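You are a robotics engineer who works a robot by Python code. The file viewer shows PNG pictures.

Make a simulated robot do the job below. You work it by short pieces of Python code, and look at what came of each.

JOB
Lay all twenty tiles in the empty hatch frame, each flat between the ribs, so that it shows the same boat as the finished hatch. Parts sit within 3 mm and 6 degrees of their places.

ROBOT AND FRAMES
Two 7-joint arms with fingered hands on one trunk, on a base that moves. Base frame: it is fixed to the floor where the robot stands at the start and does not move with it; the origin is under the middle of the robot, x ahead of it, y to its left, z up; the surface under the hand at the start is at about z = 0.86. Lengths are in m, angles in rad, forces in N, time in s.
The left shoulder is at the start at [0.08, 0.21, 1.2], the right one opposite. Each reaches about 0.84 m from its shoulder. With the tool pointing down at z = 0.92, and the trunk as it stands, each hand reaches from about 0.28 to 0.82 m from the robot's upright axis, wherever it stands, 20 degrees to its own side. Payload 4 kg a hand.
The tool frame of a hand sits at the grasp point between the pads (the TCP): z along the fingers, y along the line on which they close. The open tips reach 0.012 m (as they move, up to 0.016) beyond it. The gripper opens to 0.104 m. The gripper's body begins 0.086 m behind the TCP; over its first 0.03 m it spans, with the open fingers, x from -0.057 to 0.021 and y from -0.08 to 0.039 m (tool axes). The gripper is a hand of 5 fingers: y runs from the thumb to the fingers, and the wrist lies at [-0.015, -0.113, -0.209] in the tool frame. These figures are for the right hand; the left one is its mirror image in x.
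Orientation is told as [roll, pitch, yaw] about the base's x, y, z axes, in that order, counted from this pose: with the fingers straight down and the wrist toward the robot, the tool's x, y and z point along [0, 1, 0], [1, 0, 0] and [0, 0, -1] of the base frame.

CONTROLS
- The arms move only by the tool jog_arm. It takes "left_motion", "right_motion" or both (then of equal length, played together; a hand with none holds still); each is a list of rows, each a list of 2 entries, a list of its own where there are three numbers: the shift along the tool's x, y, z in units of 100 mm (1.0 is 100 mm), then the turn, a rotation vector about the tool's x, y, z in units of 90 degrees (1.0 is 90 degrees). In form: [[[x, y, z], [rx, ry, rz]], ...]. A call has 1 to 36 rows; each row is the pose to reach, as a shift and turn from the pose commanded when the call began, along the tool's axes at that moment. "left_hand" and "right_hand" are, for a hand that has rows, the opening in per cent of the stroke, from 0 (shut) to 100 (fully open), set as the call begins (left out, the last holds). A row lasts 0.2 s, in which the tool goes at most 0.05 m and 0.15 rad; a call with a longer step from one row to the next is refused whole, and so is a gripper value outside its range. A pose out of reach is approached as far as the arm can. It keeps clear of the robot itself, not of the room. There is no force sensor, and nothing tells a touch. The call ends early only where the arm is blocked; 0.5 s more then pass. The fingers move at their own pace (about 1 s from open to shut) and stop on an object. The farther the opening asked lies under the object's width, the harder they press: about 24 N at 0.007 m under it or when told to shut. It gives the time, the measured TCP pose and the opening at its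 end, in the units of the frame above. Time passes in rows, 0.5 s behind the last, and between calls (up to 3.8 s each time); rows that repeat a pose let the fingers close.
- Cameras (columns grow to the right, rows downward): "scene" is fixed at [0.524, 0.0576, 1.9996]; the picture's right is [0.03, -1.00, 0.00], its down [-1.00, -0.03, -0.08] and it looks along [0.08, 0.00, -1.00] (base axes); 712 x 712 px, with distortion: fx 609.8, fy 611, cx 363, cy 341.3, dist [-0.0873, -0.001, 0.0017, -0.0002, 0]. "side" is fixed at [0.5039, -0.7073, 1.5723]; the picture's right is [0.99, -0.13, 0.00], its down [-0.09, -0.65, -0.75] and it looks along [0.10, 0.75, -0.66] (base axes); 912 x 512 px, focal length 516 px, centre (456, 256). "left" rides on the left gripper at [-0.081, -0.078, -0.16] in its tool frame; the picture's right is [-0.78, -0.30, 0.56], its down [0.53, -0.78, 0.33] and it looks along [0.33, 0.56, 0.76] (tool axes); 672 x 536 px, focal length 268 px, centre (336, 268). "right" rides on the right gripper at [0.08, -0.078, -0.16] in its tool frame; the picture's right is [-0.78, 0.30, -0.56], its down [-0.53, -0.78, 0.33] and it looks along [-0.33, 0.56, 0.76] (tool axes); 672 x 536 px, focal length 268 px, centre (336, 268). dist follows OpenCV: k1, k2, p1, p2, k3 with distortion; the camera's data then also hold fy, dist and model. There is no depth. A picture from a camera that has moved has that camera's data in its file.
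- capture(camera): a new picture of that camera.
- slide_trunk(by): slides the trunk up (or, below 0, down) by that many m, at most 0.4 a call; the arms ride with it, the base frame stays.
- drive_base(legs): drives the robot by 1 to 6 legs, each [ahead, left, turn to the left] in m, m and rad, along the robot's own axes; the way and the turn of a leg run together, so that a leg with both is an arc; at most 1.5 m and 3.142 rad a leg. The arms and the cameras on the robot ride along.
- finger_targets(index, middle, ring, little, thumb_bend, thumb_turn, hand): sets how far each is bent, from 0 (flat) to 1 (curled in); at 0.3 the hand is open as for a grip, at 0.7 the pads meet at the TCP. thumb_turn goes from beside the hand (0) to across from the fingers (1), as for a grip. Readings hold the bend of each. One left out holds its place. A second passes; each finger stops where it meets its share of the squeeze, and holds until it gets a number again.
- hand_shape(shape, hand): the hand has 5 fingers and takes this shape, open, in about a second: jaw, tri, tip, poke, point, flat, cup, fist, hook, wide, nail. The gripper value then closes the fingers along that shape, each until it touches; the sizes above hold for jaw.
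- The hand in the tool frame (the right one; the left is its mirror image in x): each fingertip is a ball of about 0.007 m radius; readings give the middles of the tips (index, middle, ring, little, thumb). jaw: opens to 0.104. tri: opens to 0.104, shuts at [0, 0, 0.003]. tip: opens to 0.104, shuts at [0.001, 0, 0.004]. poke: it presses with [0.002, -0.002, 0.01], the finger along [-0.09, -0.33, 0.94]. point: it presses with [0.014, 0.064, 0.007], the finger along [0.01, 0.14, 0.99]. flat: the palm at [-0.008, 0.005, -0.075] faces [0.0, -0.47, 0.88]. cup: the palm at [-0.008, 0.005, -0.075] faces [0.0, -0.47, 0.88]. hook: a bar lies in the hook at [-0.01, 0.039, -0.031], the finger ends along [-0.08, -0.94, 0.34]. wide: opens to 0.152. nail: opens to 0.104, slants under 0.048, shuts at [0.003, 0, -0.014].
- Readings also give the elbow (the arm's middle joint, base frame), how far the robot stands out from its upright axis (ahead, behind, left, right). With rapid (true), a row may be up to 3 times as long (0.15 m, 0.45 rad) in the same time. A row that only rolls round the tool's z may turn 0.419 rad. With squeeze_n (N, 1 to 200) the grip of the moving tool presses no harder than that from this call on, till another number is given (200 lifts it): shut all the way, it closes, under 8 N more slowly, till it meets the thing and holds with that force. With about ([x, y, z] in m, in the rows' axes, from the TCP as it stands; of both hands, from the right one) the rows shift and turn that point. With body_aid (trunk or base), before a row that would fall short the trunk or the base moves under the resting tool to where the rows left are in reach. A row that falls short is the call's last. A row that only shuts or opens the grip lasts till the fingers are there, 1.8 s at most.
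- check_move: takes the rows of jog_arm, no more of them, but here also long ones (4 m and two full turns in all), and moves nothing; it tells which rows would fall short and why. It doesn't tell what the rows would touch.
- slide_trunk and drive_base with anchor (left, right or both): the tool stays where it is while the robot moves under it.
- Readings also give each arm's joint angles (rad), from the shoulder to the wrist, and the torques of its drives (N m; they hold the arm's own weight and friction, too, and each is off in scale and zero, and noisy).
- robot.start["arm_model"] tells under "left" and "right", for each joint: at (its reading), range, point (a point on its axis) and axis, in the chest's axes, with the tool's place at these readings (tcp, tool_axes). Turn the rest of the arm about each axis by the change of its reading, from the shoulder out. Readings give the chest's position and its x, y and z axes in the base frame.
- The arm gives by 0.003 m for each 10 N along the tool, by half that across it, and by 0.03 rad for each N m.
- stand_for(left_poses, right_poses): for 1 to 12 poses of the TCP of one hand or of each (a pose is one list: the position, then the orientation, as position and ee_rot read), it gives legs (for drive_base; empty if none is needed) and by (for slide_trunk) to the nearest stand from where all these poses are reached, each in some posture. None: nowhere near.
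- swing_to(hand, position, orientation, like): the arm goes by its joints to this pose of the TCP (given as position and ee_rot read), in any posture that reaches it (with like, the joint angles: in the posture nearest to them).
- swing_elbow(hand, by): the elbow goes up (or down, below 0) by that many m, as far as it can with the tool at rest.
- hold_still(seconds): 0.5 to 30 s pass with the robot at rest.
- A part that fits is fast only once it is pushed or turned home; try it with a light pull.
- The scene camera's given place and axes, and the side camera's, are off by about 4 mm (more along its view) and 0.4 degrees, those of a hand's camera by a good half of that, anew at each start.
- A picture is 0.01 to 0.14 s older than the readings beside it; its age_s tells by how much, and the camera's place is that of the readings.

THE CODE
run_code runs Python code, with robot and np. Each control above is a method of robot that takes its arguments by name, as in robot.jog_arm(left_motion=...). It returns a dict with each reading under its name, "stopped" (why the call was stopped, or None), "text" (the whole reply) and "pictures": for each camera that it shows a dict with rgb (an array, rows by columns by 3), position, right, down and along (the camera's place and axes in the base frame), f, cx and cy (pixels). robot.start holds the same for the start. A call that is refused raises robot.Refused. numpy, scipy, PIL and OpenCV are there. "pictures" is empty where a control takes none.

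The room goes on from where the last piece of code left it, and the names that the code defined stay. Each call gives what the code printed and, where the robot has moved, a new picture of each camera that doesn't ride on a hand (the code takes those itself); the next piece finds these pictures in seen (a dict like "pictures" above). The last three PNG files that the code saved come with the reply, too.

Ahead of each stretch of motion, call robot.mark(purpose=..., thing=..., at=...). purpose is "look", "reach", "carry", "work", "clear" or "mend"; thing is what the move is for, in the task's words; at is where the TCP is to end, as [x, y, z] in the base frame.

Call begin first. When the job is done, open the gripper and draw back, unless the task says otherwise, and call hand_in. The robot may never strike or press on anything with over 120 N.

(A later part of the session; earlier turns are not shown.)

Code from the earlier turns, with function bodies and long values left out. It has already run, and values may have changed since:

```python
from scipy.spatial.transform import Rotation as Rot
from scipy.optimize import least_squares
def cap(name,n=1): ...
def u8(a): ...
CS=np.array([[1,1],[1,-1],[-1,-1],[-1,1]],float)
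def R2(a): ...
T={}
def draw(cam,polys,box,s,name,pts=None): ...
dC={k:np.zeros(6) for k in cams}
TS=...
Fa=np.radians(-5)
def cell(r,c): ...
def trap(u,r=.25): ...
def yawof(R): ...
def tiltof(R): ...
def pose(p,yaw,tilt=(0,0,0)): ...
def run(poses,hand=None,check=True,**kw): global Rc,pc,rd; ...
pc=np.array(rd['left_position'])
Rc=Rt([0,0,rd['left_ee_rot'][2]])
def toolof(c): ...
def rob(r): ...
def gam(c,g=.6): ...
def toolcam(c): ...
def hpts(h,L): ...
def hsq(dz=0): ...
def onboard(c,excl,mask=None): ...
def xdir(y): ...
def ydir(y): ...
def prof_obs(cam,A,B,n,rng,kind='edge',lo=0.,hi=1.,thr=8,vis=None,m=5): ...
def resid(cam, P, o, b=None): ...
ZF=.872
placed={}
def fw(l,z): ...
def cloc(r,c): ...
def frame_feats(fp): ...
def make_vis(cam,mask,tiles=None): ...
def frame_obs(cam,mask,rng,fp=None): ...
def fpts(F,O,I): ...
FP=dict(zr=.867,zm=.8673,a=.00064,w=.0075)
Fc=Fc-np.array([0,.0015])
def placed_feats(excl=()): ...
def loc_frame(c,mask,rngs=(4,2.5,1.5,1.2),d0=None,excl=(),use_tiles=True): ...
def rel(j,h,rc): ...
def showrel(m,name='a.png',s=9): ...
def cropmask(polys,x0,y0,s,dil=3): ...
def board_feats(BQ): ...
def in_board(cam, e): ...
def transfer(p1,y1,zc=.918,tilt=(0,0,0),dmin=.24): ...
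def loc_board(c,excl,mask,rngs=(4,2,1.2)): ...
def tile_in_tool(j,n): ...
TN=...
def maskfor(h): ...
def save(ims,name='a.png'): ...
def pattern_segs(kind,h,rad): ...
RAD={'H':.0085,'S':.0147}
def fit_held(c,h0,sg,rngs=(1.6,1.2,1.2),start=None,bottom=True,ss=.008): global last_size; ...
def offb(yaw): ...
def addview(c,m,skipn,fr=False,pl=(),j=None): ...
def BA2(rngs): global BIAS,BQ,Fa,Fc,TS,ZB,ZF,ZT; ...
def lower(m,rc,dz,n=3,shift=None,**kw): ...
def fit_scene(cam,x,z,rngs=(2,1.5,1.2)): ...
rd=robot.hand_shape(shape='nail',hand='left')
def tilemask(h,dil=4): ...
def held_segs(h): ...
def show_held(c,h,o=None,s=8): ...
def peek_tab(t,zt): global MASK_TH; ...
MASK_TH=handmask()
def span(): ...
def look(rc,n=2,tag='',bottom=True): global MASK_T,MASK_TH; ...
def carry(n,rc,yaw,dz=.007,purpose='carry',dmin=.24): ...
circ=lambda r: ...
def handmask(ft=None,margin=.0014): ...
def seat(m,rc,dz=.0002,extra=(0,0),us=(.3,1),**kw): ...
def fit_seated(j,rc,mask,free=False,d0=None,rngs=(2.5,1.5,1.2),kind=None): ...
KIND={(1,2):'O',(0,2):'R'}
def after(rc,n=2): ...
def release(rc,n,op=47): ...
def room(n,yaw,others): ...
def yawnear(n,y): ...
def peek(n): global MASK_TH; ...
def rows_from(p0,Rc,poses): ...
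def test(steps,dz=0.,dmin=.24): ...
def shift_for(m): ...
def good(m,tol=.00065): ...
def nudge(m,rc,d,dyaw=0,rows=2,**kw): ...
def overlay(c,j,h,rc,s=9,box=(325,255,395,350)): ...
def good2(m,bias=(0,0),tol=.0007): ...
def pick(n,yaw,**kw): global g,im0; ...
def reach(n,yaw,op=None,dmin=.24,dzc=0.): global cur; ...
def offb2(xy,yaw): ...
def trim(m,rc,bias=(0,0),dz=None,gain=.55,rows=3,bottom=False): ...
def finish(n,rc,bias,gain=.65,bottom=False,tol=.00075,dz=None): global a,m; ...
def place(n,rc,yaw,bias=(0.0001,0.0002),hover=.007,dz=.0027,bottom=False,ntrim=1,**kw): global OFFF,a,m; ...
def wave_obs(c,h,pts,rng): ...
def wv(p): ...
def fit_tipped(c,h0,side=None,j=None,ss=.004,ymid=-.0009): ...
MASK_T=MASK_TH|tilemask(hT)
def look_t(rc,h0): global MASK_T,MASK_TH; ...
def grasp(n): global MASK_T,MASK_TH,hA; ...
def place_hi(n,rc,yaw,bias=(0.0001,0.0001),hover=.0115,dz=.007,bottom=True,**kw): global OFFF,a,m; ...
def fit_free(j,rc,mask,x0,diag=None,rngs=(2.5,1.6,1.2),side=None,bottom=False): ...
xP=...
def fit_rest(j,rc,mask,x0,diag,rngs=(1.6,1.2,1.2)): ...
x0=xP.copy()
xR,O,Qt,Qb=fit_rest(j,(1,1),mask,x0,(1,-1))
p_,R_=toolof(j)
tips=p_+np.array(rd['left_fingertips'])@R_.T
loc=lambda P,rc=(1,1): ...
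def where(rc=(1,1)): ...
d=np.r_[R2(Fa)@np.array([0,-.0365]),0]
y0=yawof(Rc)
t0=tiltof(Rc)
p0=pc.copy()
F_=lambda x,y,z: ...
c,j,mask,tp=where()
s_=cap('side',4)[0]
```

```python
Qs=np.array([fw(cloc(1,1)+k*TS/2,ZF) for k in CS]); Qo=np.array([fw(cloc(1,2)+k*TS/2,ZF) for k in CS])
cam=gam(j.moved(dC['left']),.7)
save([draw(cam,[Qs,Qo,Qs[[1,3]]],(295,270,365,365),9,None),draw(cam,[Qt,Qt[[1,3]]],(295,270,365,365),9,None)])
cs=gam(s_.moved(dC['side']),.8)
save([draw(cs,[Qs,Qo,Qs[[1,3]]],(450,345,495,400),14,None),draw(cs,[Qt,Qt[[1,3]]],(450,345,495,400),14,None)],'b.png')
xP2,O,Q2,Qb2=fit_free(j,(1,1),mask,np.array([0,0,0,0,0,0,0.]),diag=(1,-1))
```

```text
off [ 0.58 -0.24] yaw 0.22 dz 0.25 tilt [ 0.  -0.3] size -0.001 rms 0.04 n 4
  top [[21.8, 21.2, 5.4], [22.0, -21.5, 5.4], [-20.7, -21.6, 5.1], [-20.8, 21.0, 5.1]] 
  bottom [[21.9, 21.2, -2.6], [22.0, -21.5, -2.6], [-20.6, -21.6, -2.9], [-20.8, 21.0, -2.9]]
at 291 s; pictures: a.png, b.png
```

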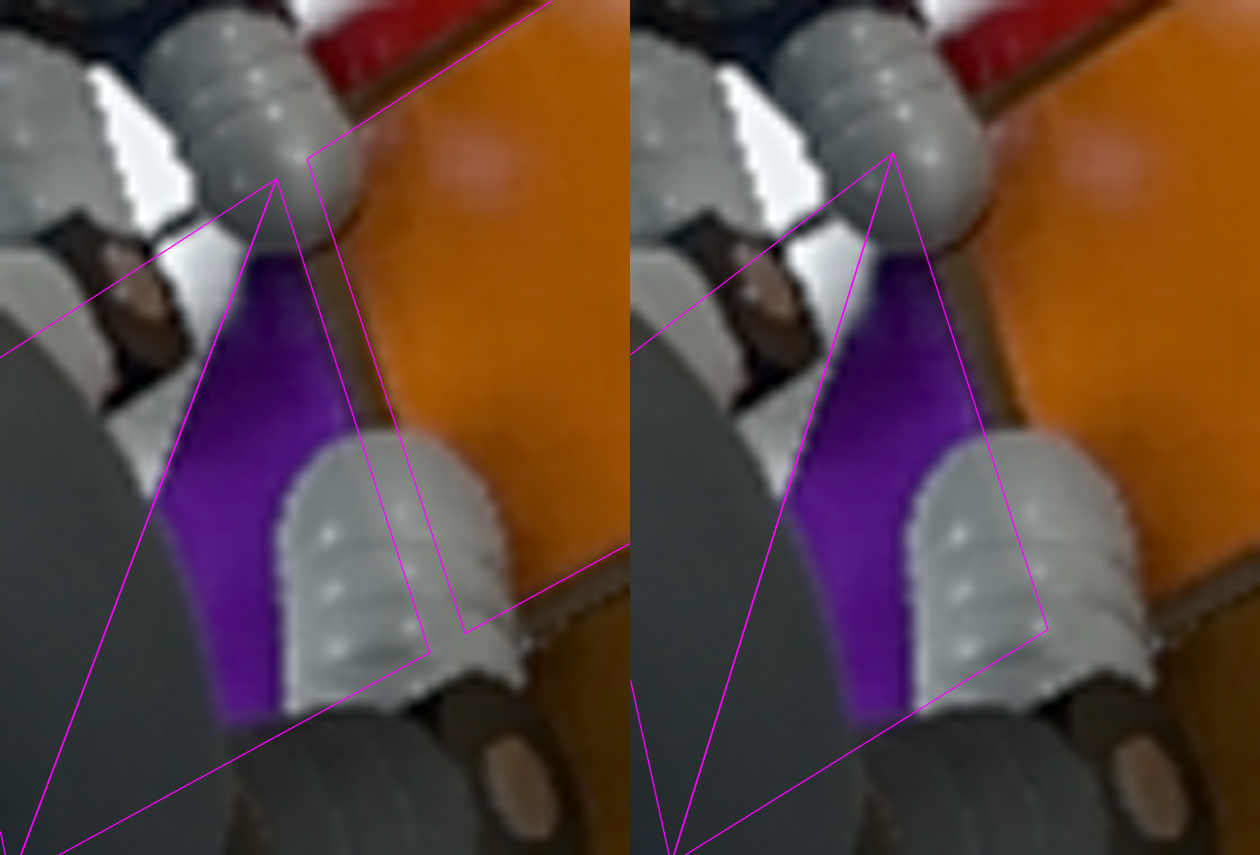

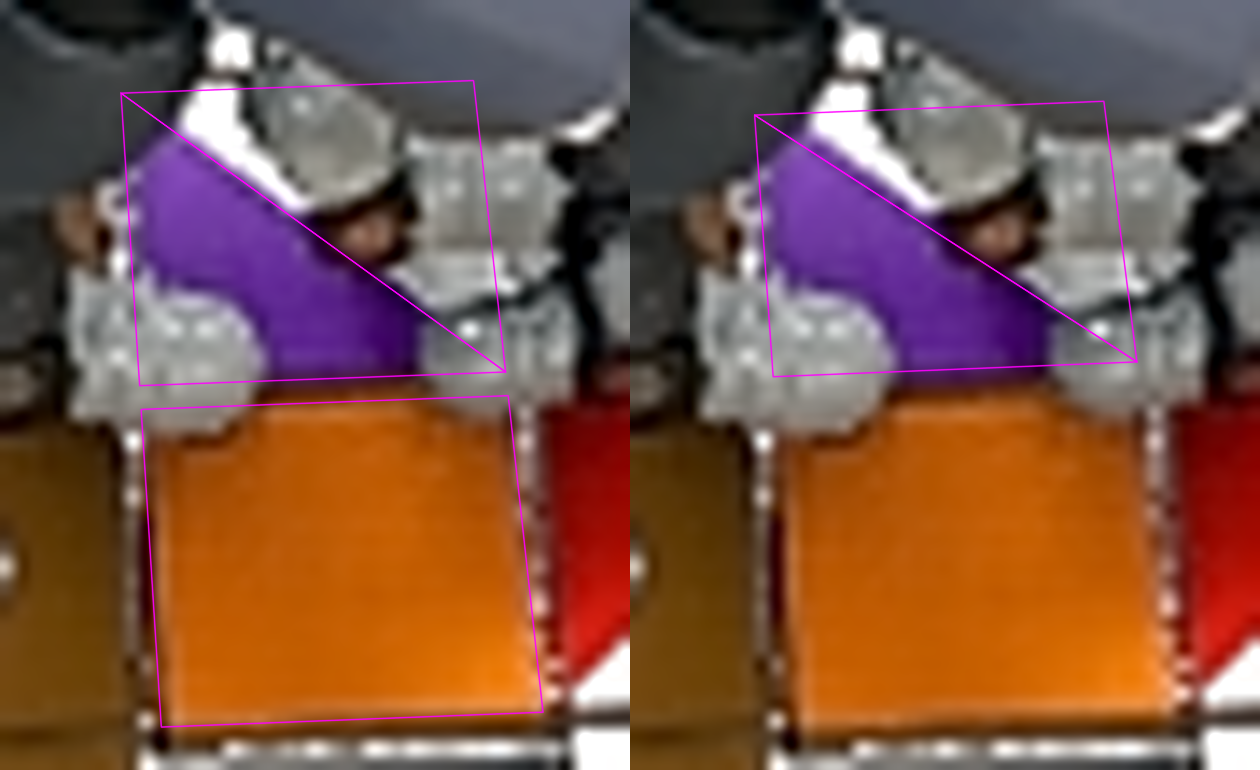

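```python
placed[(1,1)]=np.array([.0003,0,0.])
r_=test([(T['R1'][:2],106),(cell(1,3),-95)]); print(r_)
if 'every row' in r_:
    p1=pc+[.002,.005,.014]
    robot.mark(purpose='clear',thing=TN['P'],at=p1.tolist())
    run([pose(pc+[0,0,.005],y0,t0),pose(p1,y0+2,t0)],check=False)
    pick('R1',106,op=47,dzc=-.0004)
```

```text
every row is in reach
t 292.2 rows 2 cmd [ 0.6055 -0.201   0.8799] err mm [-3.5 -0.4  0.6] mrad [-2.  6. -1.] gap 0.019 elbow [0.3348, 0.0647, 1.0046]
==  R1 yaw 105.7 room (9000, None) offb [-0.6  2.8  2.1]
t 296.7 rows 21 cmd [0.7958 0.4845 0.8576] err mm [-1.8  1.7  5. ] mrad [4. 0. 1.] gap 0.0491 elbow [0.5928, 0.1688, 1.1359]
    [1.077, 1.026, 0.918, 0.426, -1.442, -1.107, 1.386] [ -0.8  30.6 -12.9  -1.7 -31.7 -14.4]
at R1 tile in tool [ -3.8   0.3 -11.8   6.1  -1.5  -1.1] true-cmd [-2.7  1.6  5.5] n 11 0.29 d [-0.1 -0.7 -0.5 -0.   0.5 -0.8]
t 297.8 rows 3 cmd [0.7958 0.4845 0.8576] err mm [-3.1  3.9  3.6] mrad [5. 5. 1.] gap 0.0405 elbow [0.5963, 0.1714, 1.1345]
gripped: before [ -2.   -1.3 -14.3   6.6  -0.4   0.3] now [ -3.2  -0.4 -14.3   6.6  -0.4  -0.3] size -0.002 rms 0.17 n 17 true-cmd [-1.4  3.6  3. ] tips [ -1.3  26.  -14.6  -1.1 -27.5 -14.8] span 53.5
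grip ok True
at 298 s; pictures: scene, side, a.png
```

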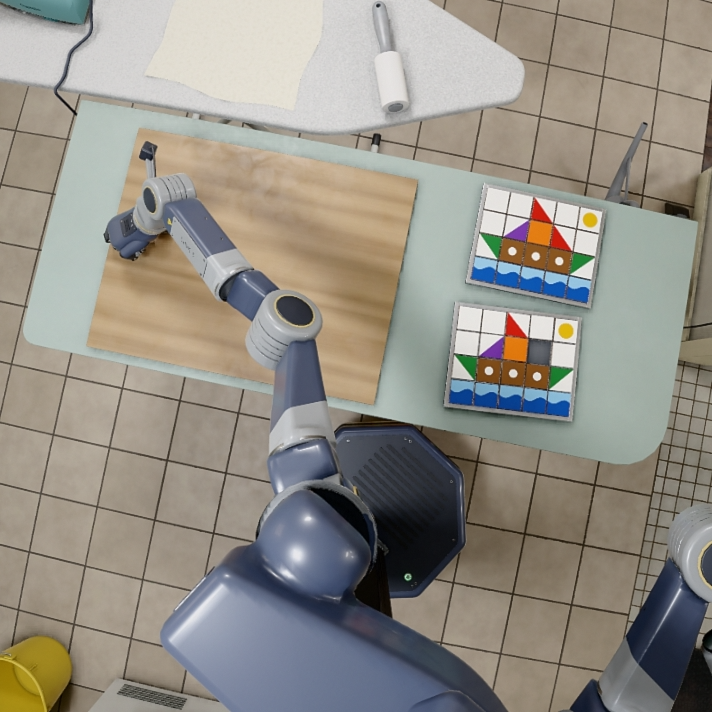

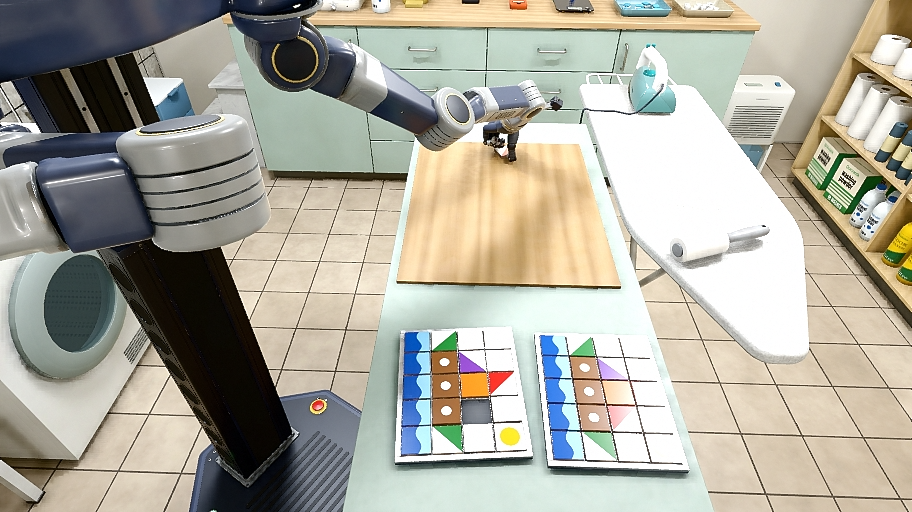

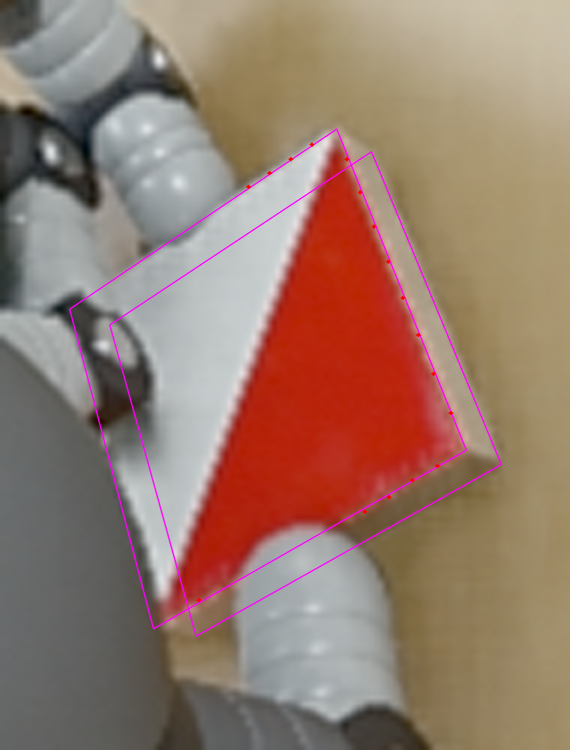

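```python
place_hi('R1',(1,3),-95,bias=(-.0001,0.),hover=.0115,dz=.0072)
```

```text
t 304.2 rows 30 cmd [ 0.5994 -0.2762  0.8723] err mm [-1.8 -0.1  1.3] mrad [-1.  2. -2.] gap 0.0371 elbow [0.3665, -0.0153, 1.0248]
   span 53.0 [-0.616, 0.436, 0.791, 1.407, 0.272, -1.419, -1.11] [ -1.3  26.  -14.6  -1.6 -27.  -14.8]
 held [ -3.7  -0.3 -14.3   6.   11.1 -12.3] size 0.001 rms 0.51 n 13 | frame n 126 mad 0.24 true-cmd [-0.5 -0.7  1.5] | off [ 0.98 -1.2 ] dz 11.9 yaw 0.40 tilt [ 0.1 -0.6]
CHECK
at 304 s; pictures: scene, side, a.png
```

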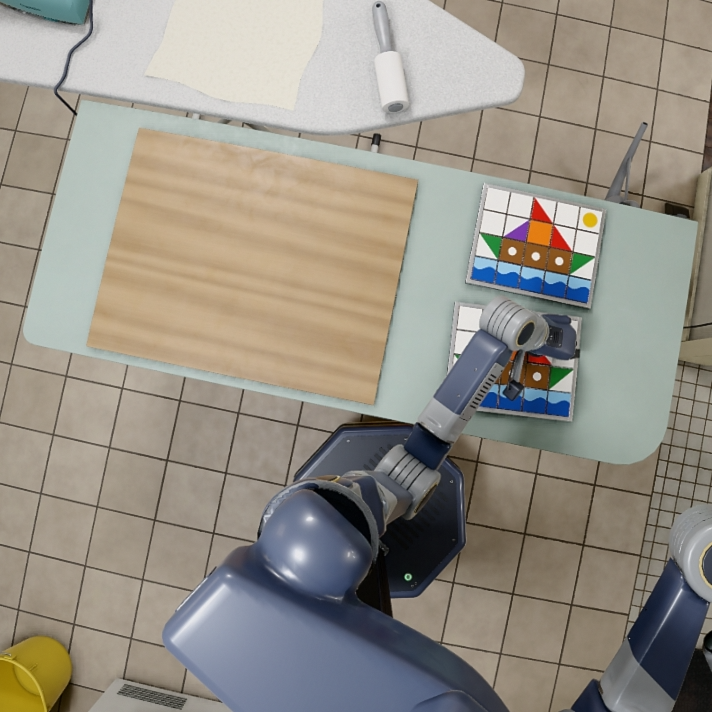

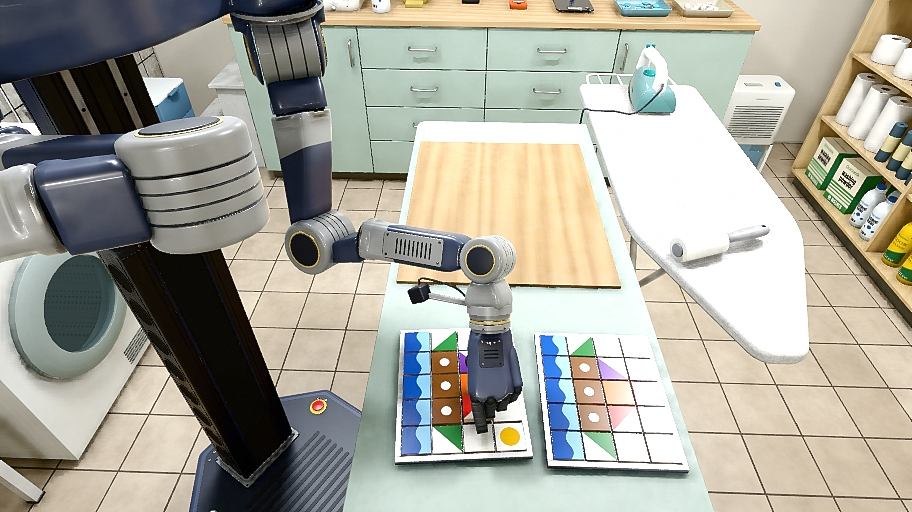

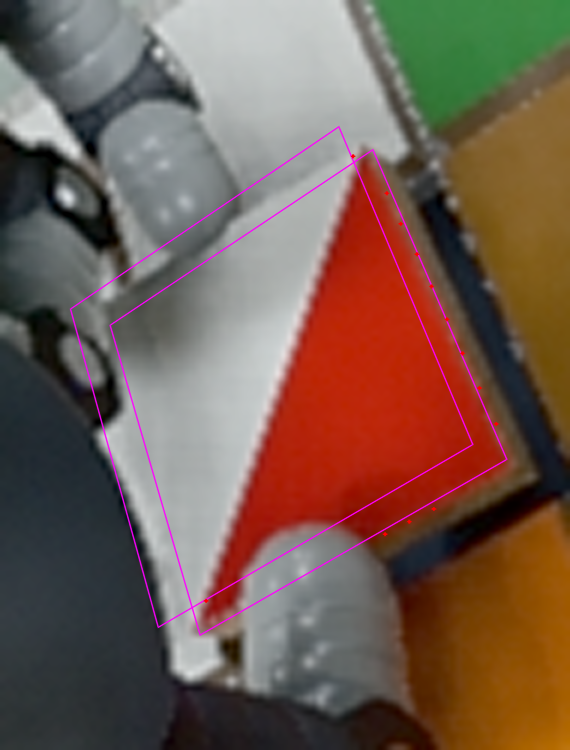

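```python
def fit_tip2(c,h0,diag=(1,-1),ss=.004,ymid=-.0006,rngs=(2.5,1.8,1.3,1.2),bottom=True):
    tc=toolcam(c); x=np.r_[h0,0.]; vis=make_vis(tc,MASK_TH,[])
    d=np.r_[diag,0]*TS/2*.85
    for rng in rngs:
        O=[];L=[];W=[]
        for a_,b_,n,w in held_segs(x)+[(-d,d,12,1.)]:
            if a_[2]>0 and (not bottom or rng>2): continue
            A,B=hpts(x[:6],np.array([a_,b_])); o=prof_obs(tc,A,B,n,rng,thr=6,vis=vis); O.append(o); L.append(a_+(b_-a_)*o[:,:1]); W.append(w*np.minimum(1,o[:,6]/25))
        O=np.vstack(O);L=np.vstack(L);W=np.concatenate(W)
        g_=lambda y:resid(tc,hpts(y[:6],L*[1+y[6],1+y[6],1]),O)
        s=least_squares(lambda y:np.r_[rob(g_(y)/.25)*W*.8,y[6]/ss,(y[1]+.002*-y[3]-ymid)/.0006,y[3:6]/.3],x,x_scale=1e-3); x=s.x
    return x,O,g_(x)
MASK_TH=handmask(); c=cap('left',4)[0]; tc=toolcam(c)
uv=np.array([[364,147],[505,462],[199,630]])/6+[290,245]
Lc=np.array([[-1,1,0],[-1,-1,0],[1,-1,0]])*TS/2
s=least_squares(lambda y:np.r_[(tc.proj(hpts(y,Lc))-uv).ravel()/.5,(y[0]+.0037)/.002,(y[1]+.0006)/.0008,y[3:]/.15],np.array([-.0037,-.0005,-.009,0,0,0]),x_scale=1e-3); print(s.x*1000,s.fun.round(1))
x,O,r=fit_tip2(c,s.x); print((x*1000).round(1),r.std(),len(O)); hT=x[:6].copy()
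def report(c,h,rc):
    global MASK_T
    MASK_T=MASK_TH|tilemask(h); j,inf=loc_frame(c,MASK_T); l,dz,dy,tl=rel(j,h,rc); p_,R_=toolof(j); bot=p_+hpts(h,hsq(.008))@R_.T; top=p_+hpts(h,hsq())@R_.T
    print('frame',inf['n'],'%.2f'%inf['mad'],'true-cmd',((p_-pc)*1000).round(1),'off',(l*1000).round(2),'dz %.1f yaw %.2f'%(dz*1000,dy),np.degrees(tl).round(1))
    print(' bottom',loc(bot,rc).tolist(),'\n tips',loc(p_+np.array(rd['left_fingertips'])[[0,4]]@R_.T,rc).tolist())
    return dict(c=c,h=h,j=j,l=l,dz=dz,dy=dy,tl=tl,inf=inf,bot=bot,top=top)
m=report(c,hT,(1,3))
s_=cap('side',4)[0]
save([show_held(c,hT,O,7),draw(gam(s_.moved(dC['side']),.8),[m['top']],(450,375,510,445),12,None)])
```

```text
[ -3.1208   0.1575  -6.3953 -53.2537  13.9725  -0.7155] [ 0.3 -0.5 -0.1  0.  -0.1  0.7  0.3  0.9 -0.4  0.1 -0. ]
[ -4.2  -1.4  -9.9 -96.3 101.7 -13.    2.1] 0.202670850133589 43
frame 131 0.24 true-cmd [-0.5 -0.7  1.5] off [ 1.21 -0.9 ] dz 7.6 yaw 0.17 [-6.2 -5.3  0.3]
 bottom [[22.5, -21.9, 11.9], [22.4, 20.6, 7.6], [-20.1, 20.1, 3.3], [-20.0, -22.4, 7.6]] 
 tips [[3.2, -27.5, 20.4], [3.1, 25.5, 20.4]]
at 304 s; pictures: a.png
```

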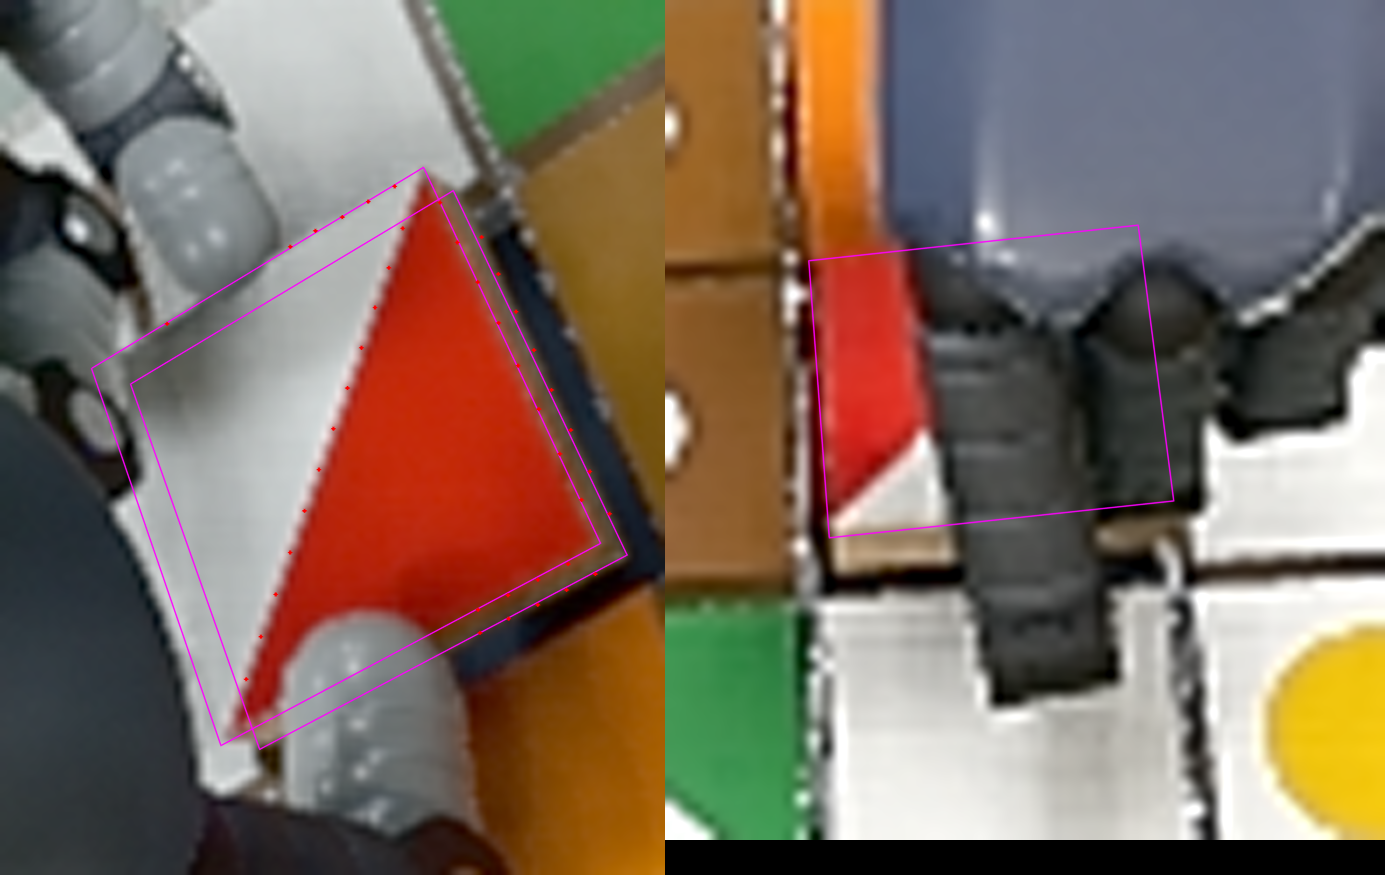

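```python
rc=(1,3); p0=pc.copy(); y0=yawof(Rc); t0=tiltof(Rc)
F_=lambda x,y,z:pose(p0+np.r_[R2(Fa)@np.array([x,y]),z]/1000,y0-.15,t0)
robot.mark(purpose='carry',thing=TN['R'],at=F_(-.9,.7,-4.8)[0].tolist())
run([F_(-.5,.4,-1.2),F_(-.9,.7,-3.2),F_(-.9,.7,-4.8),F_(-.9,.7,-4.8)],check=False)
MASK_TH=handmask(); c=cap('left',4)[0]; x,O,r=fit_tip2(c,hT,rngs=(1.8,1.3,1.2)); print((x*1000).round(1),r.std(),len(O))
m=report(c,x[:6],rc)
save([show_held(c,x[:6],O,6),overlay(c,m['j'],m['h'],rc,s=7,box=(325,255,400,360))])
```

```text
t 305.1 rows 4 cmd [ 0.5986 -0.2754  0.8675] err mm [-2.7 -0.1  1.6] mrad [-1.  2.  0.] gap 0.0371 elbow [0.3654, -0.0109, 1.0201]
[ -4.   -1.4  -9.7 -95.8 114.2 -17.4   2.2] 0.2609096244684892 37
frame 130 0.29 true-cmd [-0.8  0.4  1.1] off [0.25 0.87] dz 2.3 yaw 0.50 [-6.2 -6.1  0.3]
 bottom [[21.6, -19.9, 6.8], [21.3, 22.5, 2.6], [-21.1, 21.7, -2.3], [-20.8, -20.8, 2.0]] 
 tips [[2.0, -25.8, 15.2], [1.8, 27.2, 15.2]]
at 305 s; pictures: scene, side, a.png
```

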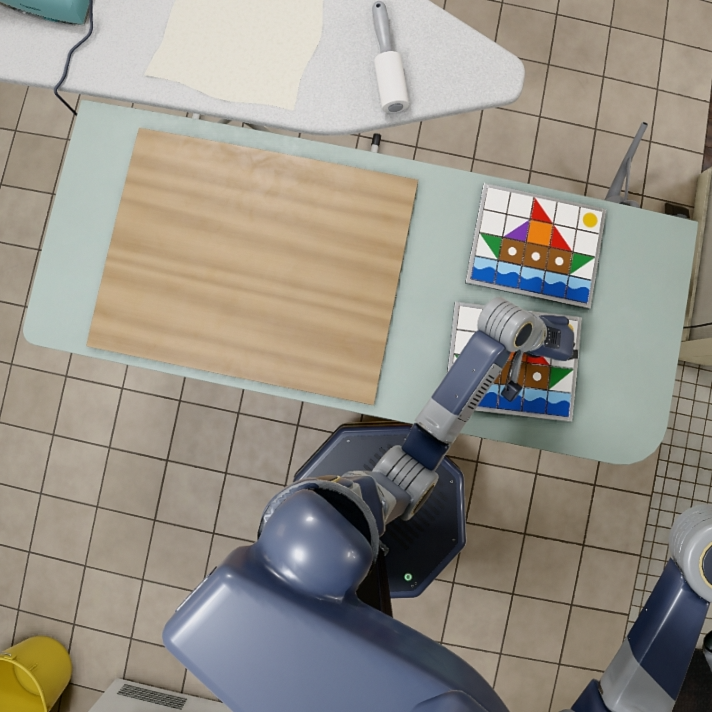

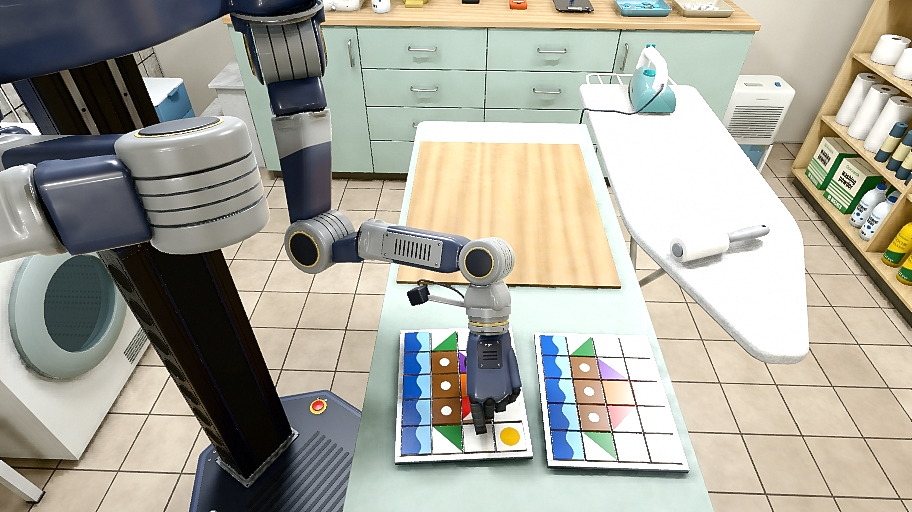

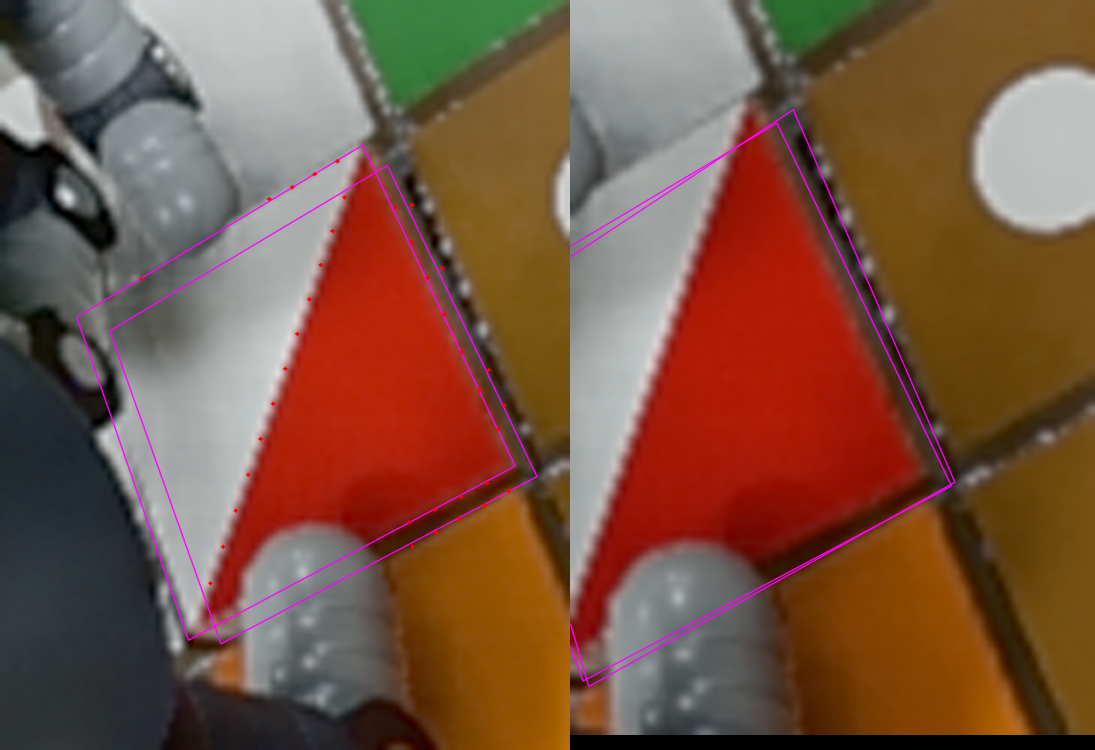

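```python
a=release((1,3),'R1'); save([a['im'],a['raw']])
mask=handmask(); xx,O,Q2,Qb2=fit_free(a['j'],(1,3),mask,np.r_[a['xf'][:6],0],diag=(1,1))
```

```text
t 306.2 rows 1 cmd [ 0.5986 -0.2754  0.8675] err mm [-3.9  1.4  2.1] mrad [-1.  2.  0.] gap 0.049 elbow [0.3654, -0.0109, 1.0201]
   tips [ -1.6  31.  -13.6  -1.3 -32.2 -14.5]
seated fit: off [-0.61  0.73] yaw 0.14 size -0.001 rms 0.13 n 35 | free: off [-0.52  0.57] dz -0.21 tilt [ 0.4 -0.3] rms 0.08 | frame 139 0.27 [-1.3  0.   1.5]
off [-0.65  0.68] yaw 0.21 dz 0.15 tilt [ 0.7 -0.1] size -0.001 rms 0.14 n 45
  top [[20.6, 22.1, 5.4], [20.7, -20.6, 5.0], [-21.9, -20.7, 4.9], [-22.0, 21.9, 5.4]] 
  bottom [[20.6, 22.2, -2.6], [20.8, -20.5, -3.0], [-21.9, -20.6, -3.1], [-22.0, 22.0, -2.6]]
at 306 s; pictures: scene, side, a.png
```

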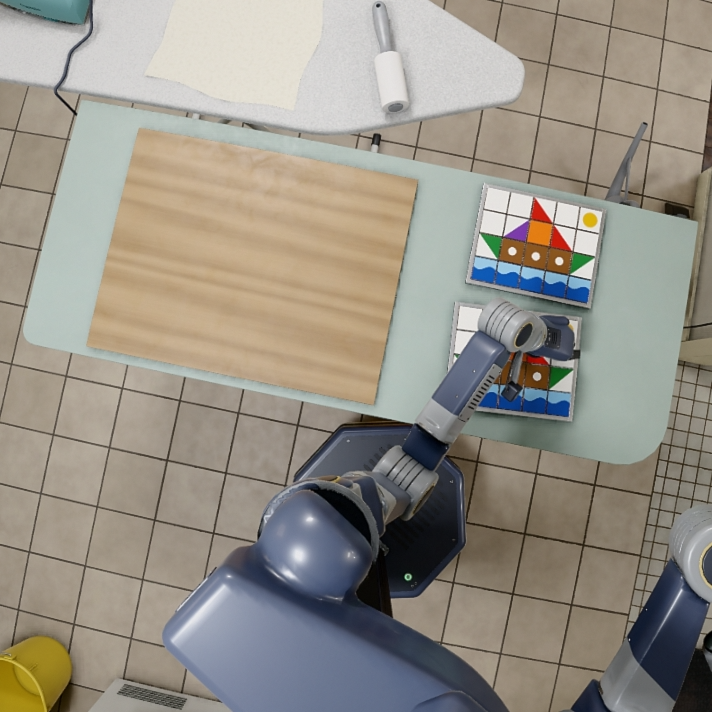

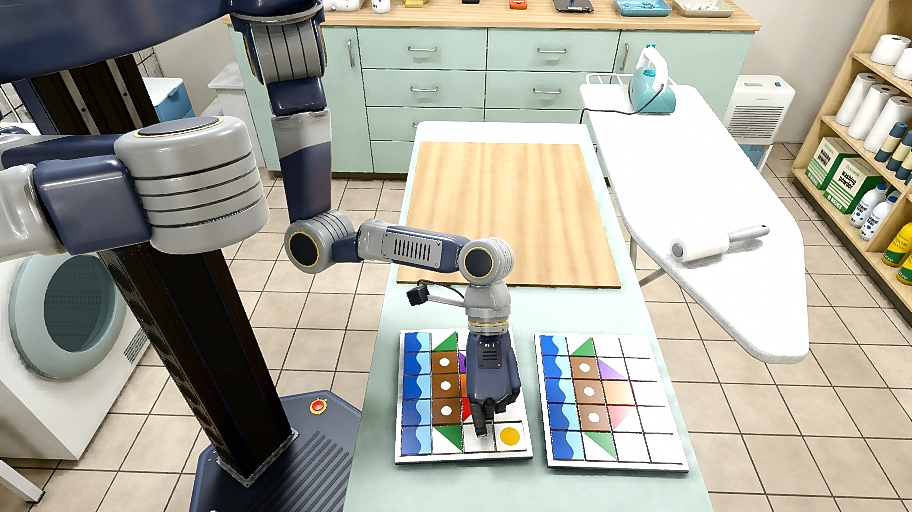

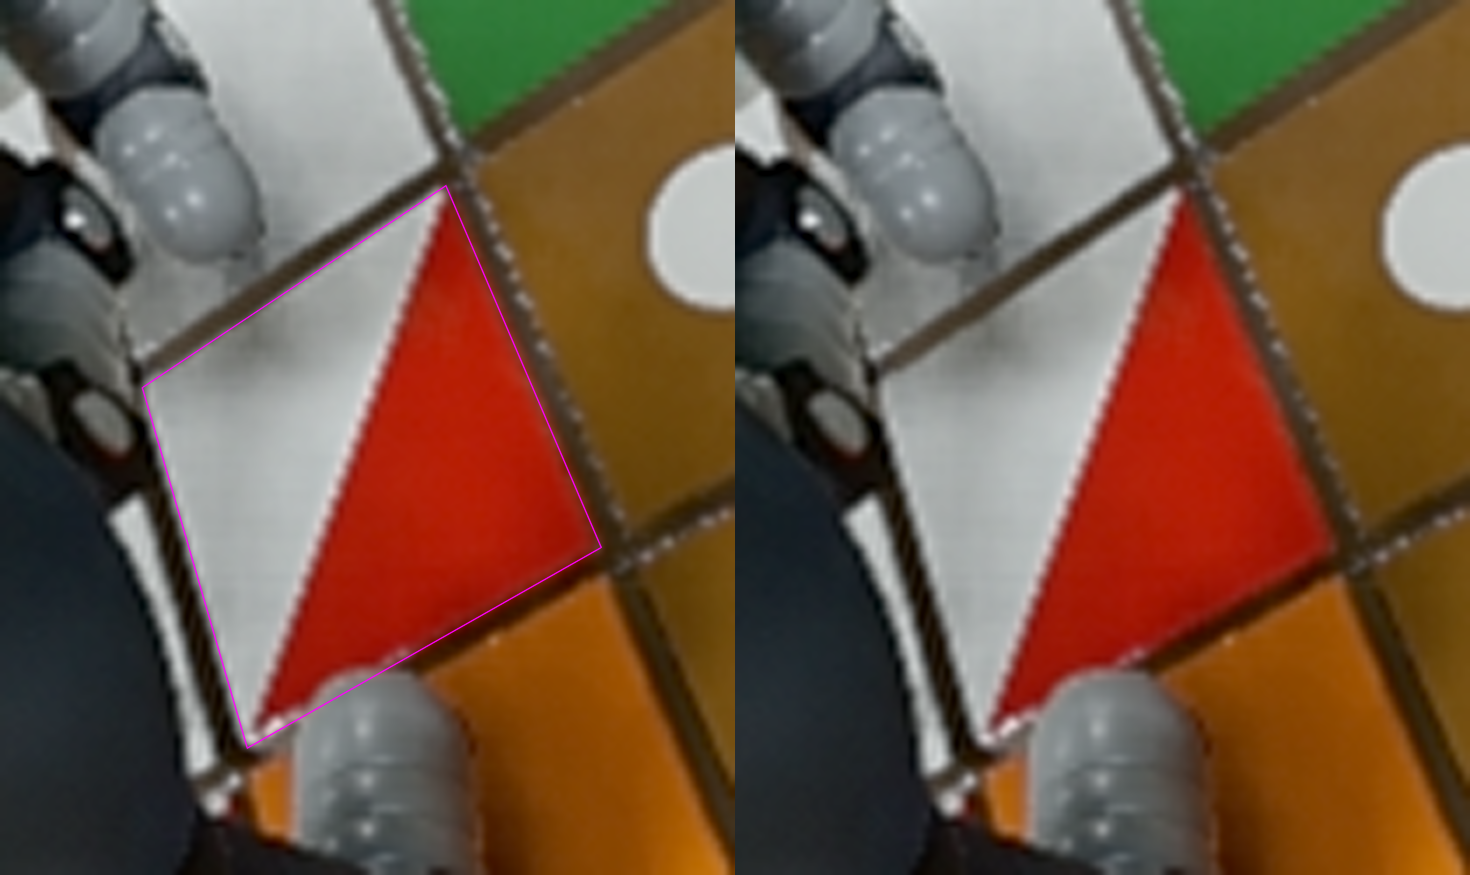

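```python
p0=pc.copy(); y0=yawof(Rc); t0=tiltof(Rc); pe=np.array([.63,.03,.99])
robot.mark(purpose='clear',thing=TN['R'],at=pe.tolist())
run([pose(p0+d,y0,t0) for d in ([0,0,.006],[.003,.008,.024],[.012,.035,.045],[.02,.06,.055])])
cW=cap('left',4)[0]; mW=handmask(); jW,inf=loc_frame(cW,mW); print(inf['n'],inf['mad'])
p1=pc.copy(); n=9
run([pose(p1+(pe-p1)*float(trap(i/n,.3)),y0,t0) for i in range(1,n+1)],hand=100)
cE=cap('left',4)[0]
save([draw(gam(cW,.75),[],(250,130,560,460),3,None)],'b.png')
sc=cap('scene',6)[0]; s_=cap('side',6)[0]
save([draw(sc,[],(435,175,615,430),4,None),draw(s_,[],(385,315,545,475),5,None)])
```

```text
t 307.5 rows 4 cmd [ 0.6186 -0.2154  0.9225] err mm [-2.3  2.2 -0.5] mrad [1. 4. 0.] gap 0.0487 elbow [0.3786, -0.0115, 1.0235]
225 0.24514778902957757
t 310.6 rows 9 cmd [0.63 0.03 0.99] err mm [-4.9 -0.9 -0.9] mrad [2. 4. 3.] gap 0.0983 elbow [0.4135, 0.1801, 1.0163]
at 311 s; pictures: scene, side, b.png, a.png
```

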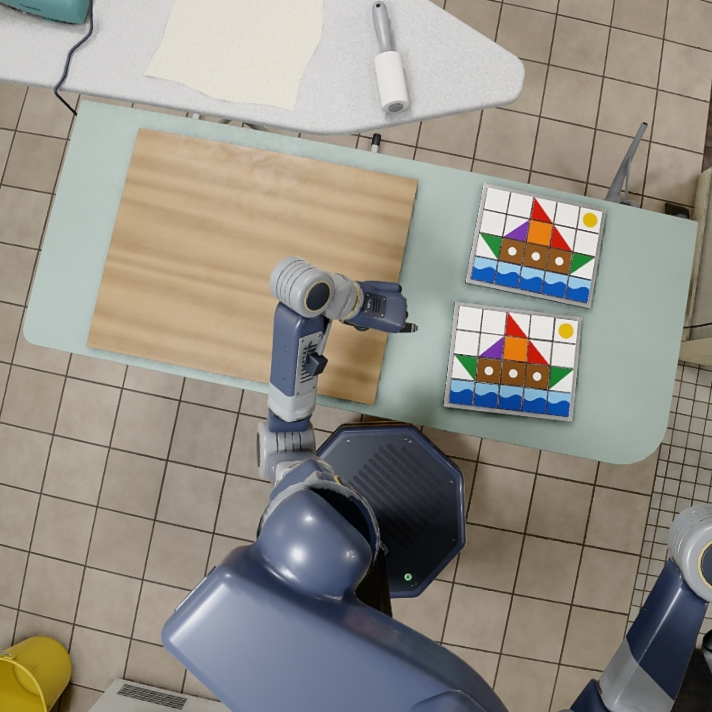

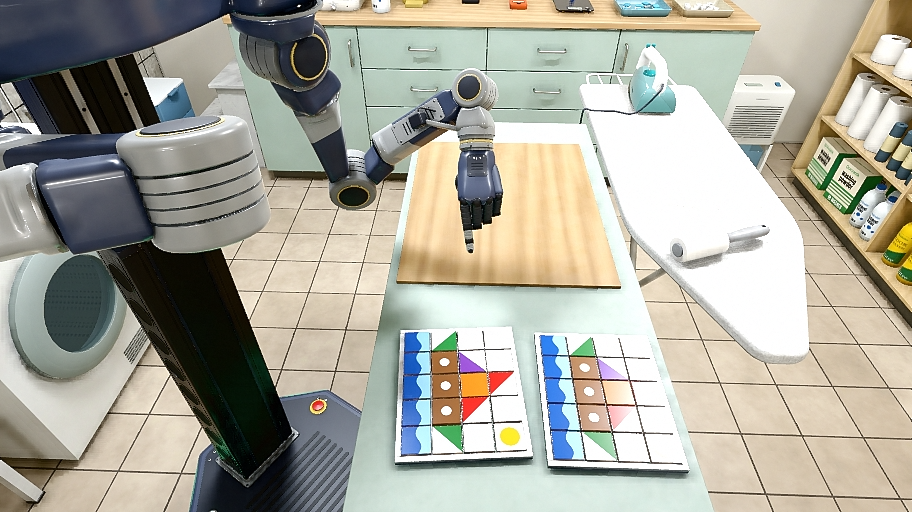

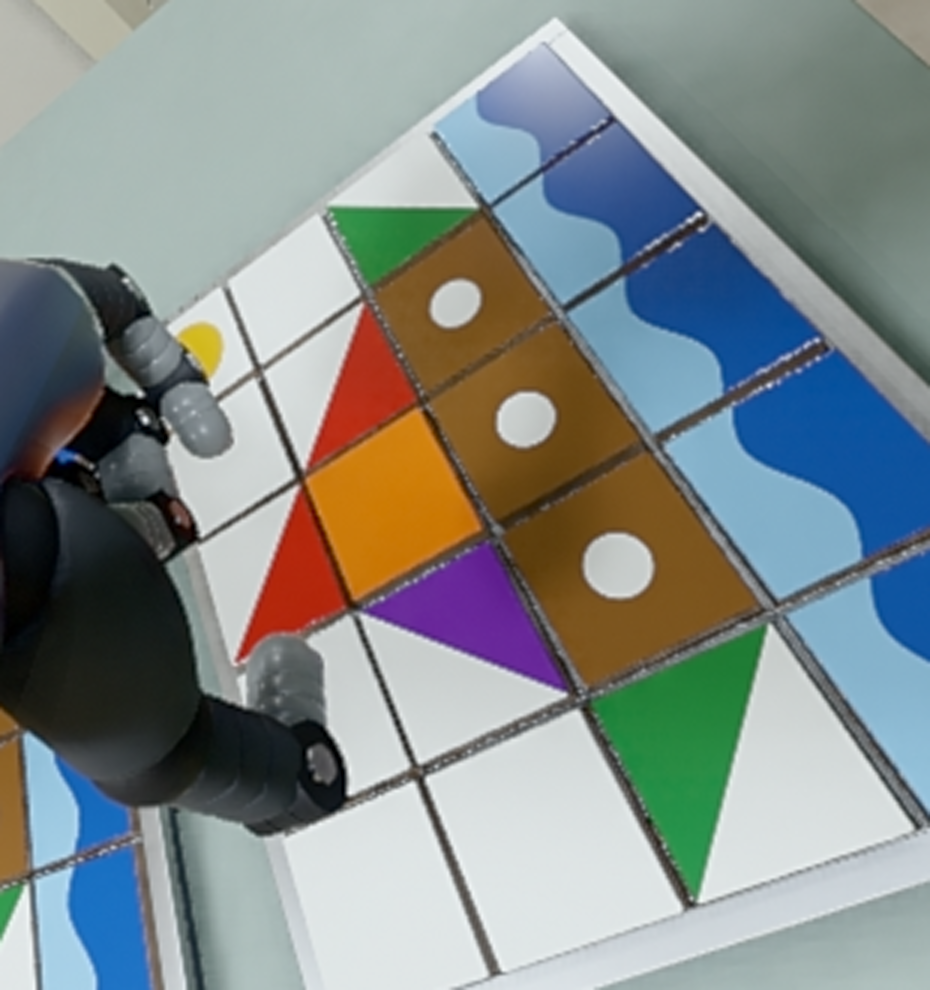

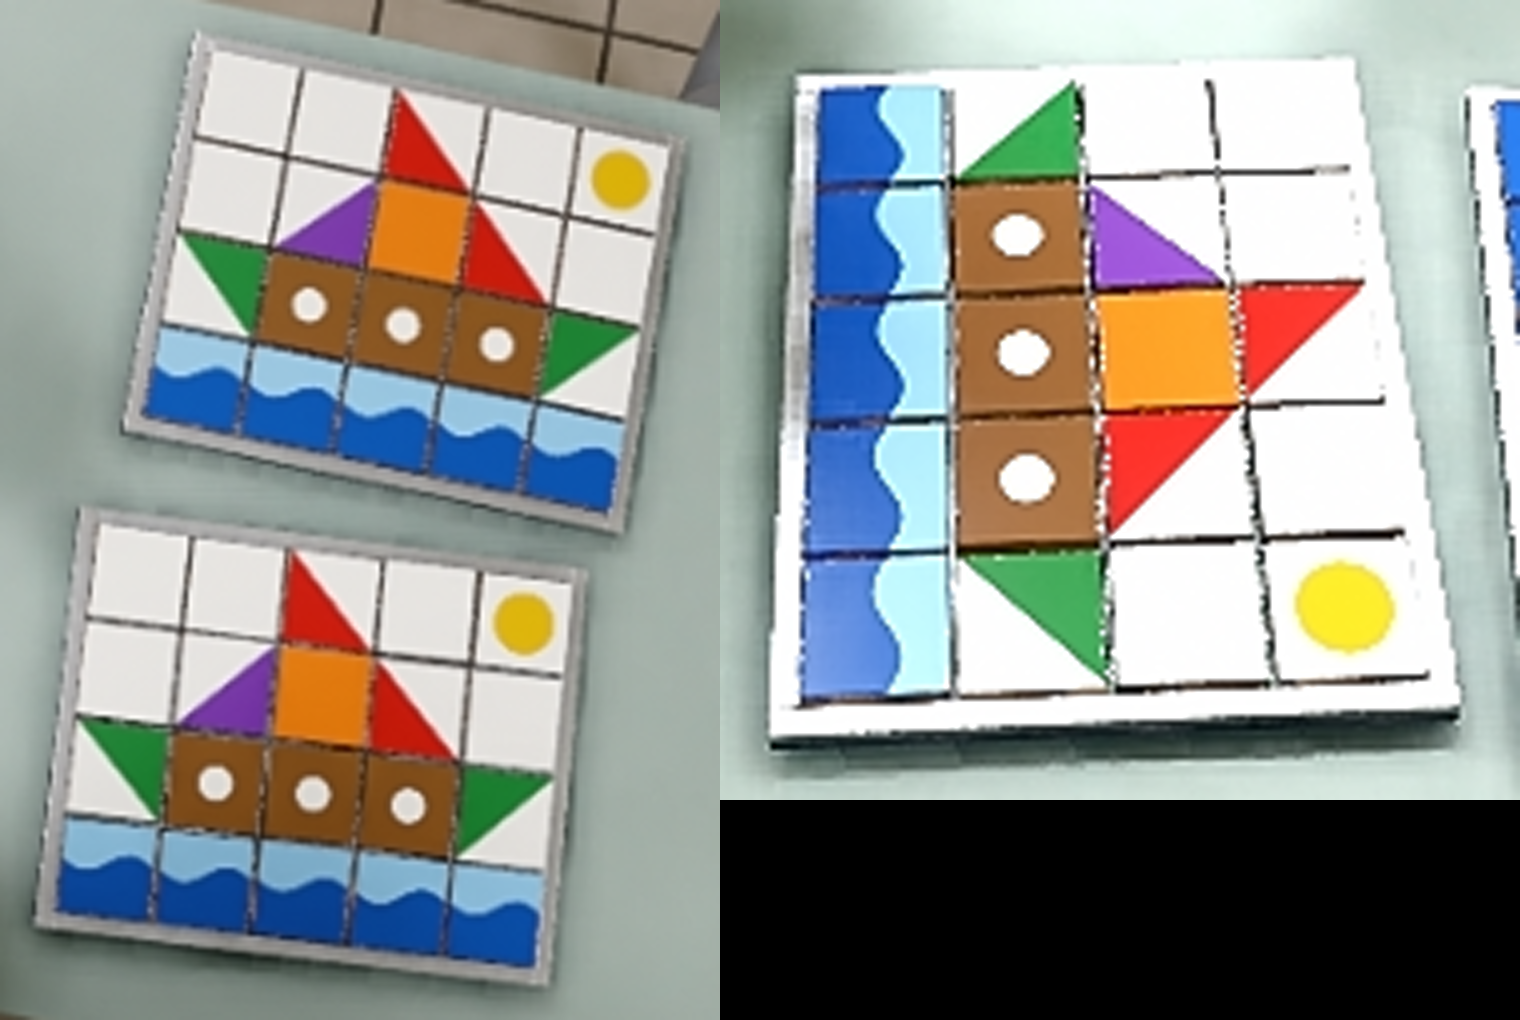

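```python
scm=sc.moved(dC['scene']); cw=jW.moved(dC['left'])
for r_ in range(4):
    for c_ in range(5):
        q=(r_,c_); k=KIND.get(q,'W'); out='%s %s '%(q,k)
        xs_,O,rr,Q=fit_seated(scm,q,None,False,rngs=(1.2,1.,1.),kind=None)
        out+='scene off %s yaw %.1f n %d'%((xs_[:2]*1000).round(1),np.degrees(xs_[2]),len(O))
        try:
            xf,O,rr,Q=fit_seated(jW,q,mW,True,rngs=(1.4,1.2,1.),kind=k if k in RAD else None)
            out+=' | hand off %s yaw %.1f dz %.1f tilt %s n %d rms %.2f'%((xf[:2]*1000).round(1),np.degrees(xf[2]),xf[3]*1000,np.degrees(xf[4:6]).round(1),len(O),rr.std())
        except Exception as e: out+=' | hand -'
        print(out)
s0=robot.start['pictures']['scene']['rgb'].astype(float); s1=np.asarray(sc.rgb,float)
save([np.clip(s0,0,255).astype(np.uint8),np.clip(np.abs(s1-s0)*2.5,0,255).astype(np.uint8)])
Qall=[np.array([fw(cloc(r_,c_)+k*TS/2,ZF) for k in CS]) for r_ in range(4) for c_ in range(5)]
save([draw(gam(cw,.75),Qall,(290,130,580,480),4,None)],'b.png')
```

```text
(0, 0) W scene off [ 0.2 -0.3] yaw -1.0 n 40 | hand off [ 0.4 -0. ] yaw -0.7 dz -0.8 tilt [-0.2 -0.2] n 31 rms 0.05
(0, 1) W scene off [-0.6  0. ] yaw -0.1 n 40 | hand off [-0.6  0.2] yaw -0.4 dz 0.4 tilt [-1.1 -0.1] n 17 rms 0.06
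(0, 2) R scene off [-1.   0.6] yaw -0.7 n 27 | hand off [-0.4  0.4] yaw -1.0 dz -0.0 tilt [-0.7  0.5] n 33 rms 0.12
(0, 3) W scene off [0.3 0.4] yaw 0.4 n 40 | hand off [0.4 0.4] yaw 0.2 dz -0.1 tilt [-0.4 -0.4] n 22 rms 0.04
(0, 4) S scene off [-0.2 -0.4] yaw -0.5 n 40 | hand off [-0.2 -0.2] yaw 0.0 dz 0.3 tilt [ 0.1 -0.9] n 21 rms 0.08
(1, 0) W scene off [0.  0.4] yaw -0.3 n 40 | hand off [0.5 0.5] yaw -0.2 dz -1.0 tilt [-0.2 -1. ] n 40 rms 0.06
(1, 1) P scene off [-0.3 -0.3] yaw 0.2 n 27 | hand off [0.4 0.4] yaw 0.1 dz -0.2 tilt [ 0.9 -0.4] n 40 rms 0.13
(1, 2) O scene off [ 0.5 -0.4] yaw 0.5 n 38 | hand off [ 0.3 -0. ] yaw 0.3 dz -0.1 tilt [ 0.3 -0. ] n 40 rms 0.05
(1, 3) R scene off [-0.7  1.1] yaw 0.2 n 37 | hand off [-0.6  1.2] yaw 0.1 dz 0.8 tilt [ 0.4 -0.3] n 39 rms 0.10
(1, 4) W scene off [-0.7  0.1] yaw 0.3 n 40 | hand off [-0.3  0.6] yaw -0.0 dz 0.2 tilt [ 0.1 -0.2] n 40 rms 0.05
(2, 0) G scene off [ 1.2 -0.4] yaw 0.8 n 32 | hand off [0.4 0.2] yaw -0.4 dz 0.8 tilt [ 4.  -1.8] n 36 rms 0.17
(2, 1) H scene off [ 0.5 -0.5] yaw 1.9 n 29 | hand off [-0.5  0.9] yaw -0.2 dz 3.0 tilt [0.6 0.2] n 38 rms 0.16
(2, 2) H scene off [-2.7 -1. ] yaw 0.2 n 31 | hand off [-0.2  2.4] yaw 0.9 dz 5.0 tilt [ 3.7 -0.7] n 42 rms 0.20
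(2, 3) H scene off [ 1.6 -0.7] yaw -1.5 n 30 | hand off [-0.2  2.6] yaw 2.1 dz 2.9 tilt [ 1.4 -2.3] n 49 rms 0.32
(2, 4) G scene off [0.1 0. ] yaw -0.0 n 30 | hand off [-0.3 -0.8] yaw -0.4 dz -1.0 tilt [-0.6 -0. ] n 37 rms 0.20
(3, 0) B scene off [-1.3  0.7] yaw -0.3 n 39 | hand off [-0.   0.4] yaw 0.2 dz -0.5 tilt [0.8 4.4] n 35 rms 0.20
(3, 1) B scene off [-1.3  0.2] yaw -0.3 n 35 | hand off [-0.2  0.3] yaw 0.6 dz 0.4 tilt [-1.3 -0.6] n 40 rms 0.16
(3, 2) B scene off [0.6 0.1] yaw -0.8 n 34 | hand off [ 0.1 -0.2] yaw -0.0 dz -0.8 tilt [-1.   0.5] n 40 rms 0.17
(3, 3) B scene off [-1.3 -0.7] yaw 0.5 n 33 | hand off [-0.1  0. ] yaw 0.1 dz -0.2 tilt [-0.2 -0.2] n 40 rms 0.10
(3, 4) B scene off [-1.3 -0.3] yaw -0.3 n 40 | hand off [-0.2  1.3] yaw -0.3 dz 0.8 tilt [ 0.4 -0.1] n 40 rms 0.10
at 311 s; pictures: a.png, b.png
```

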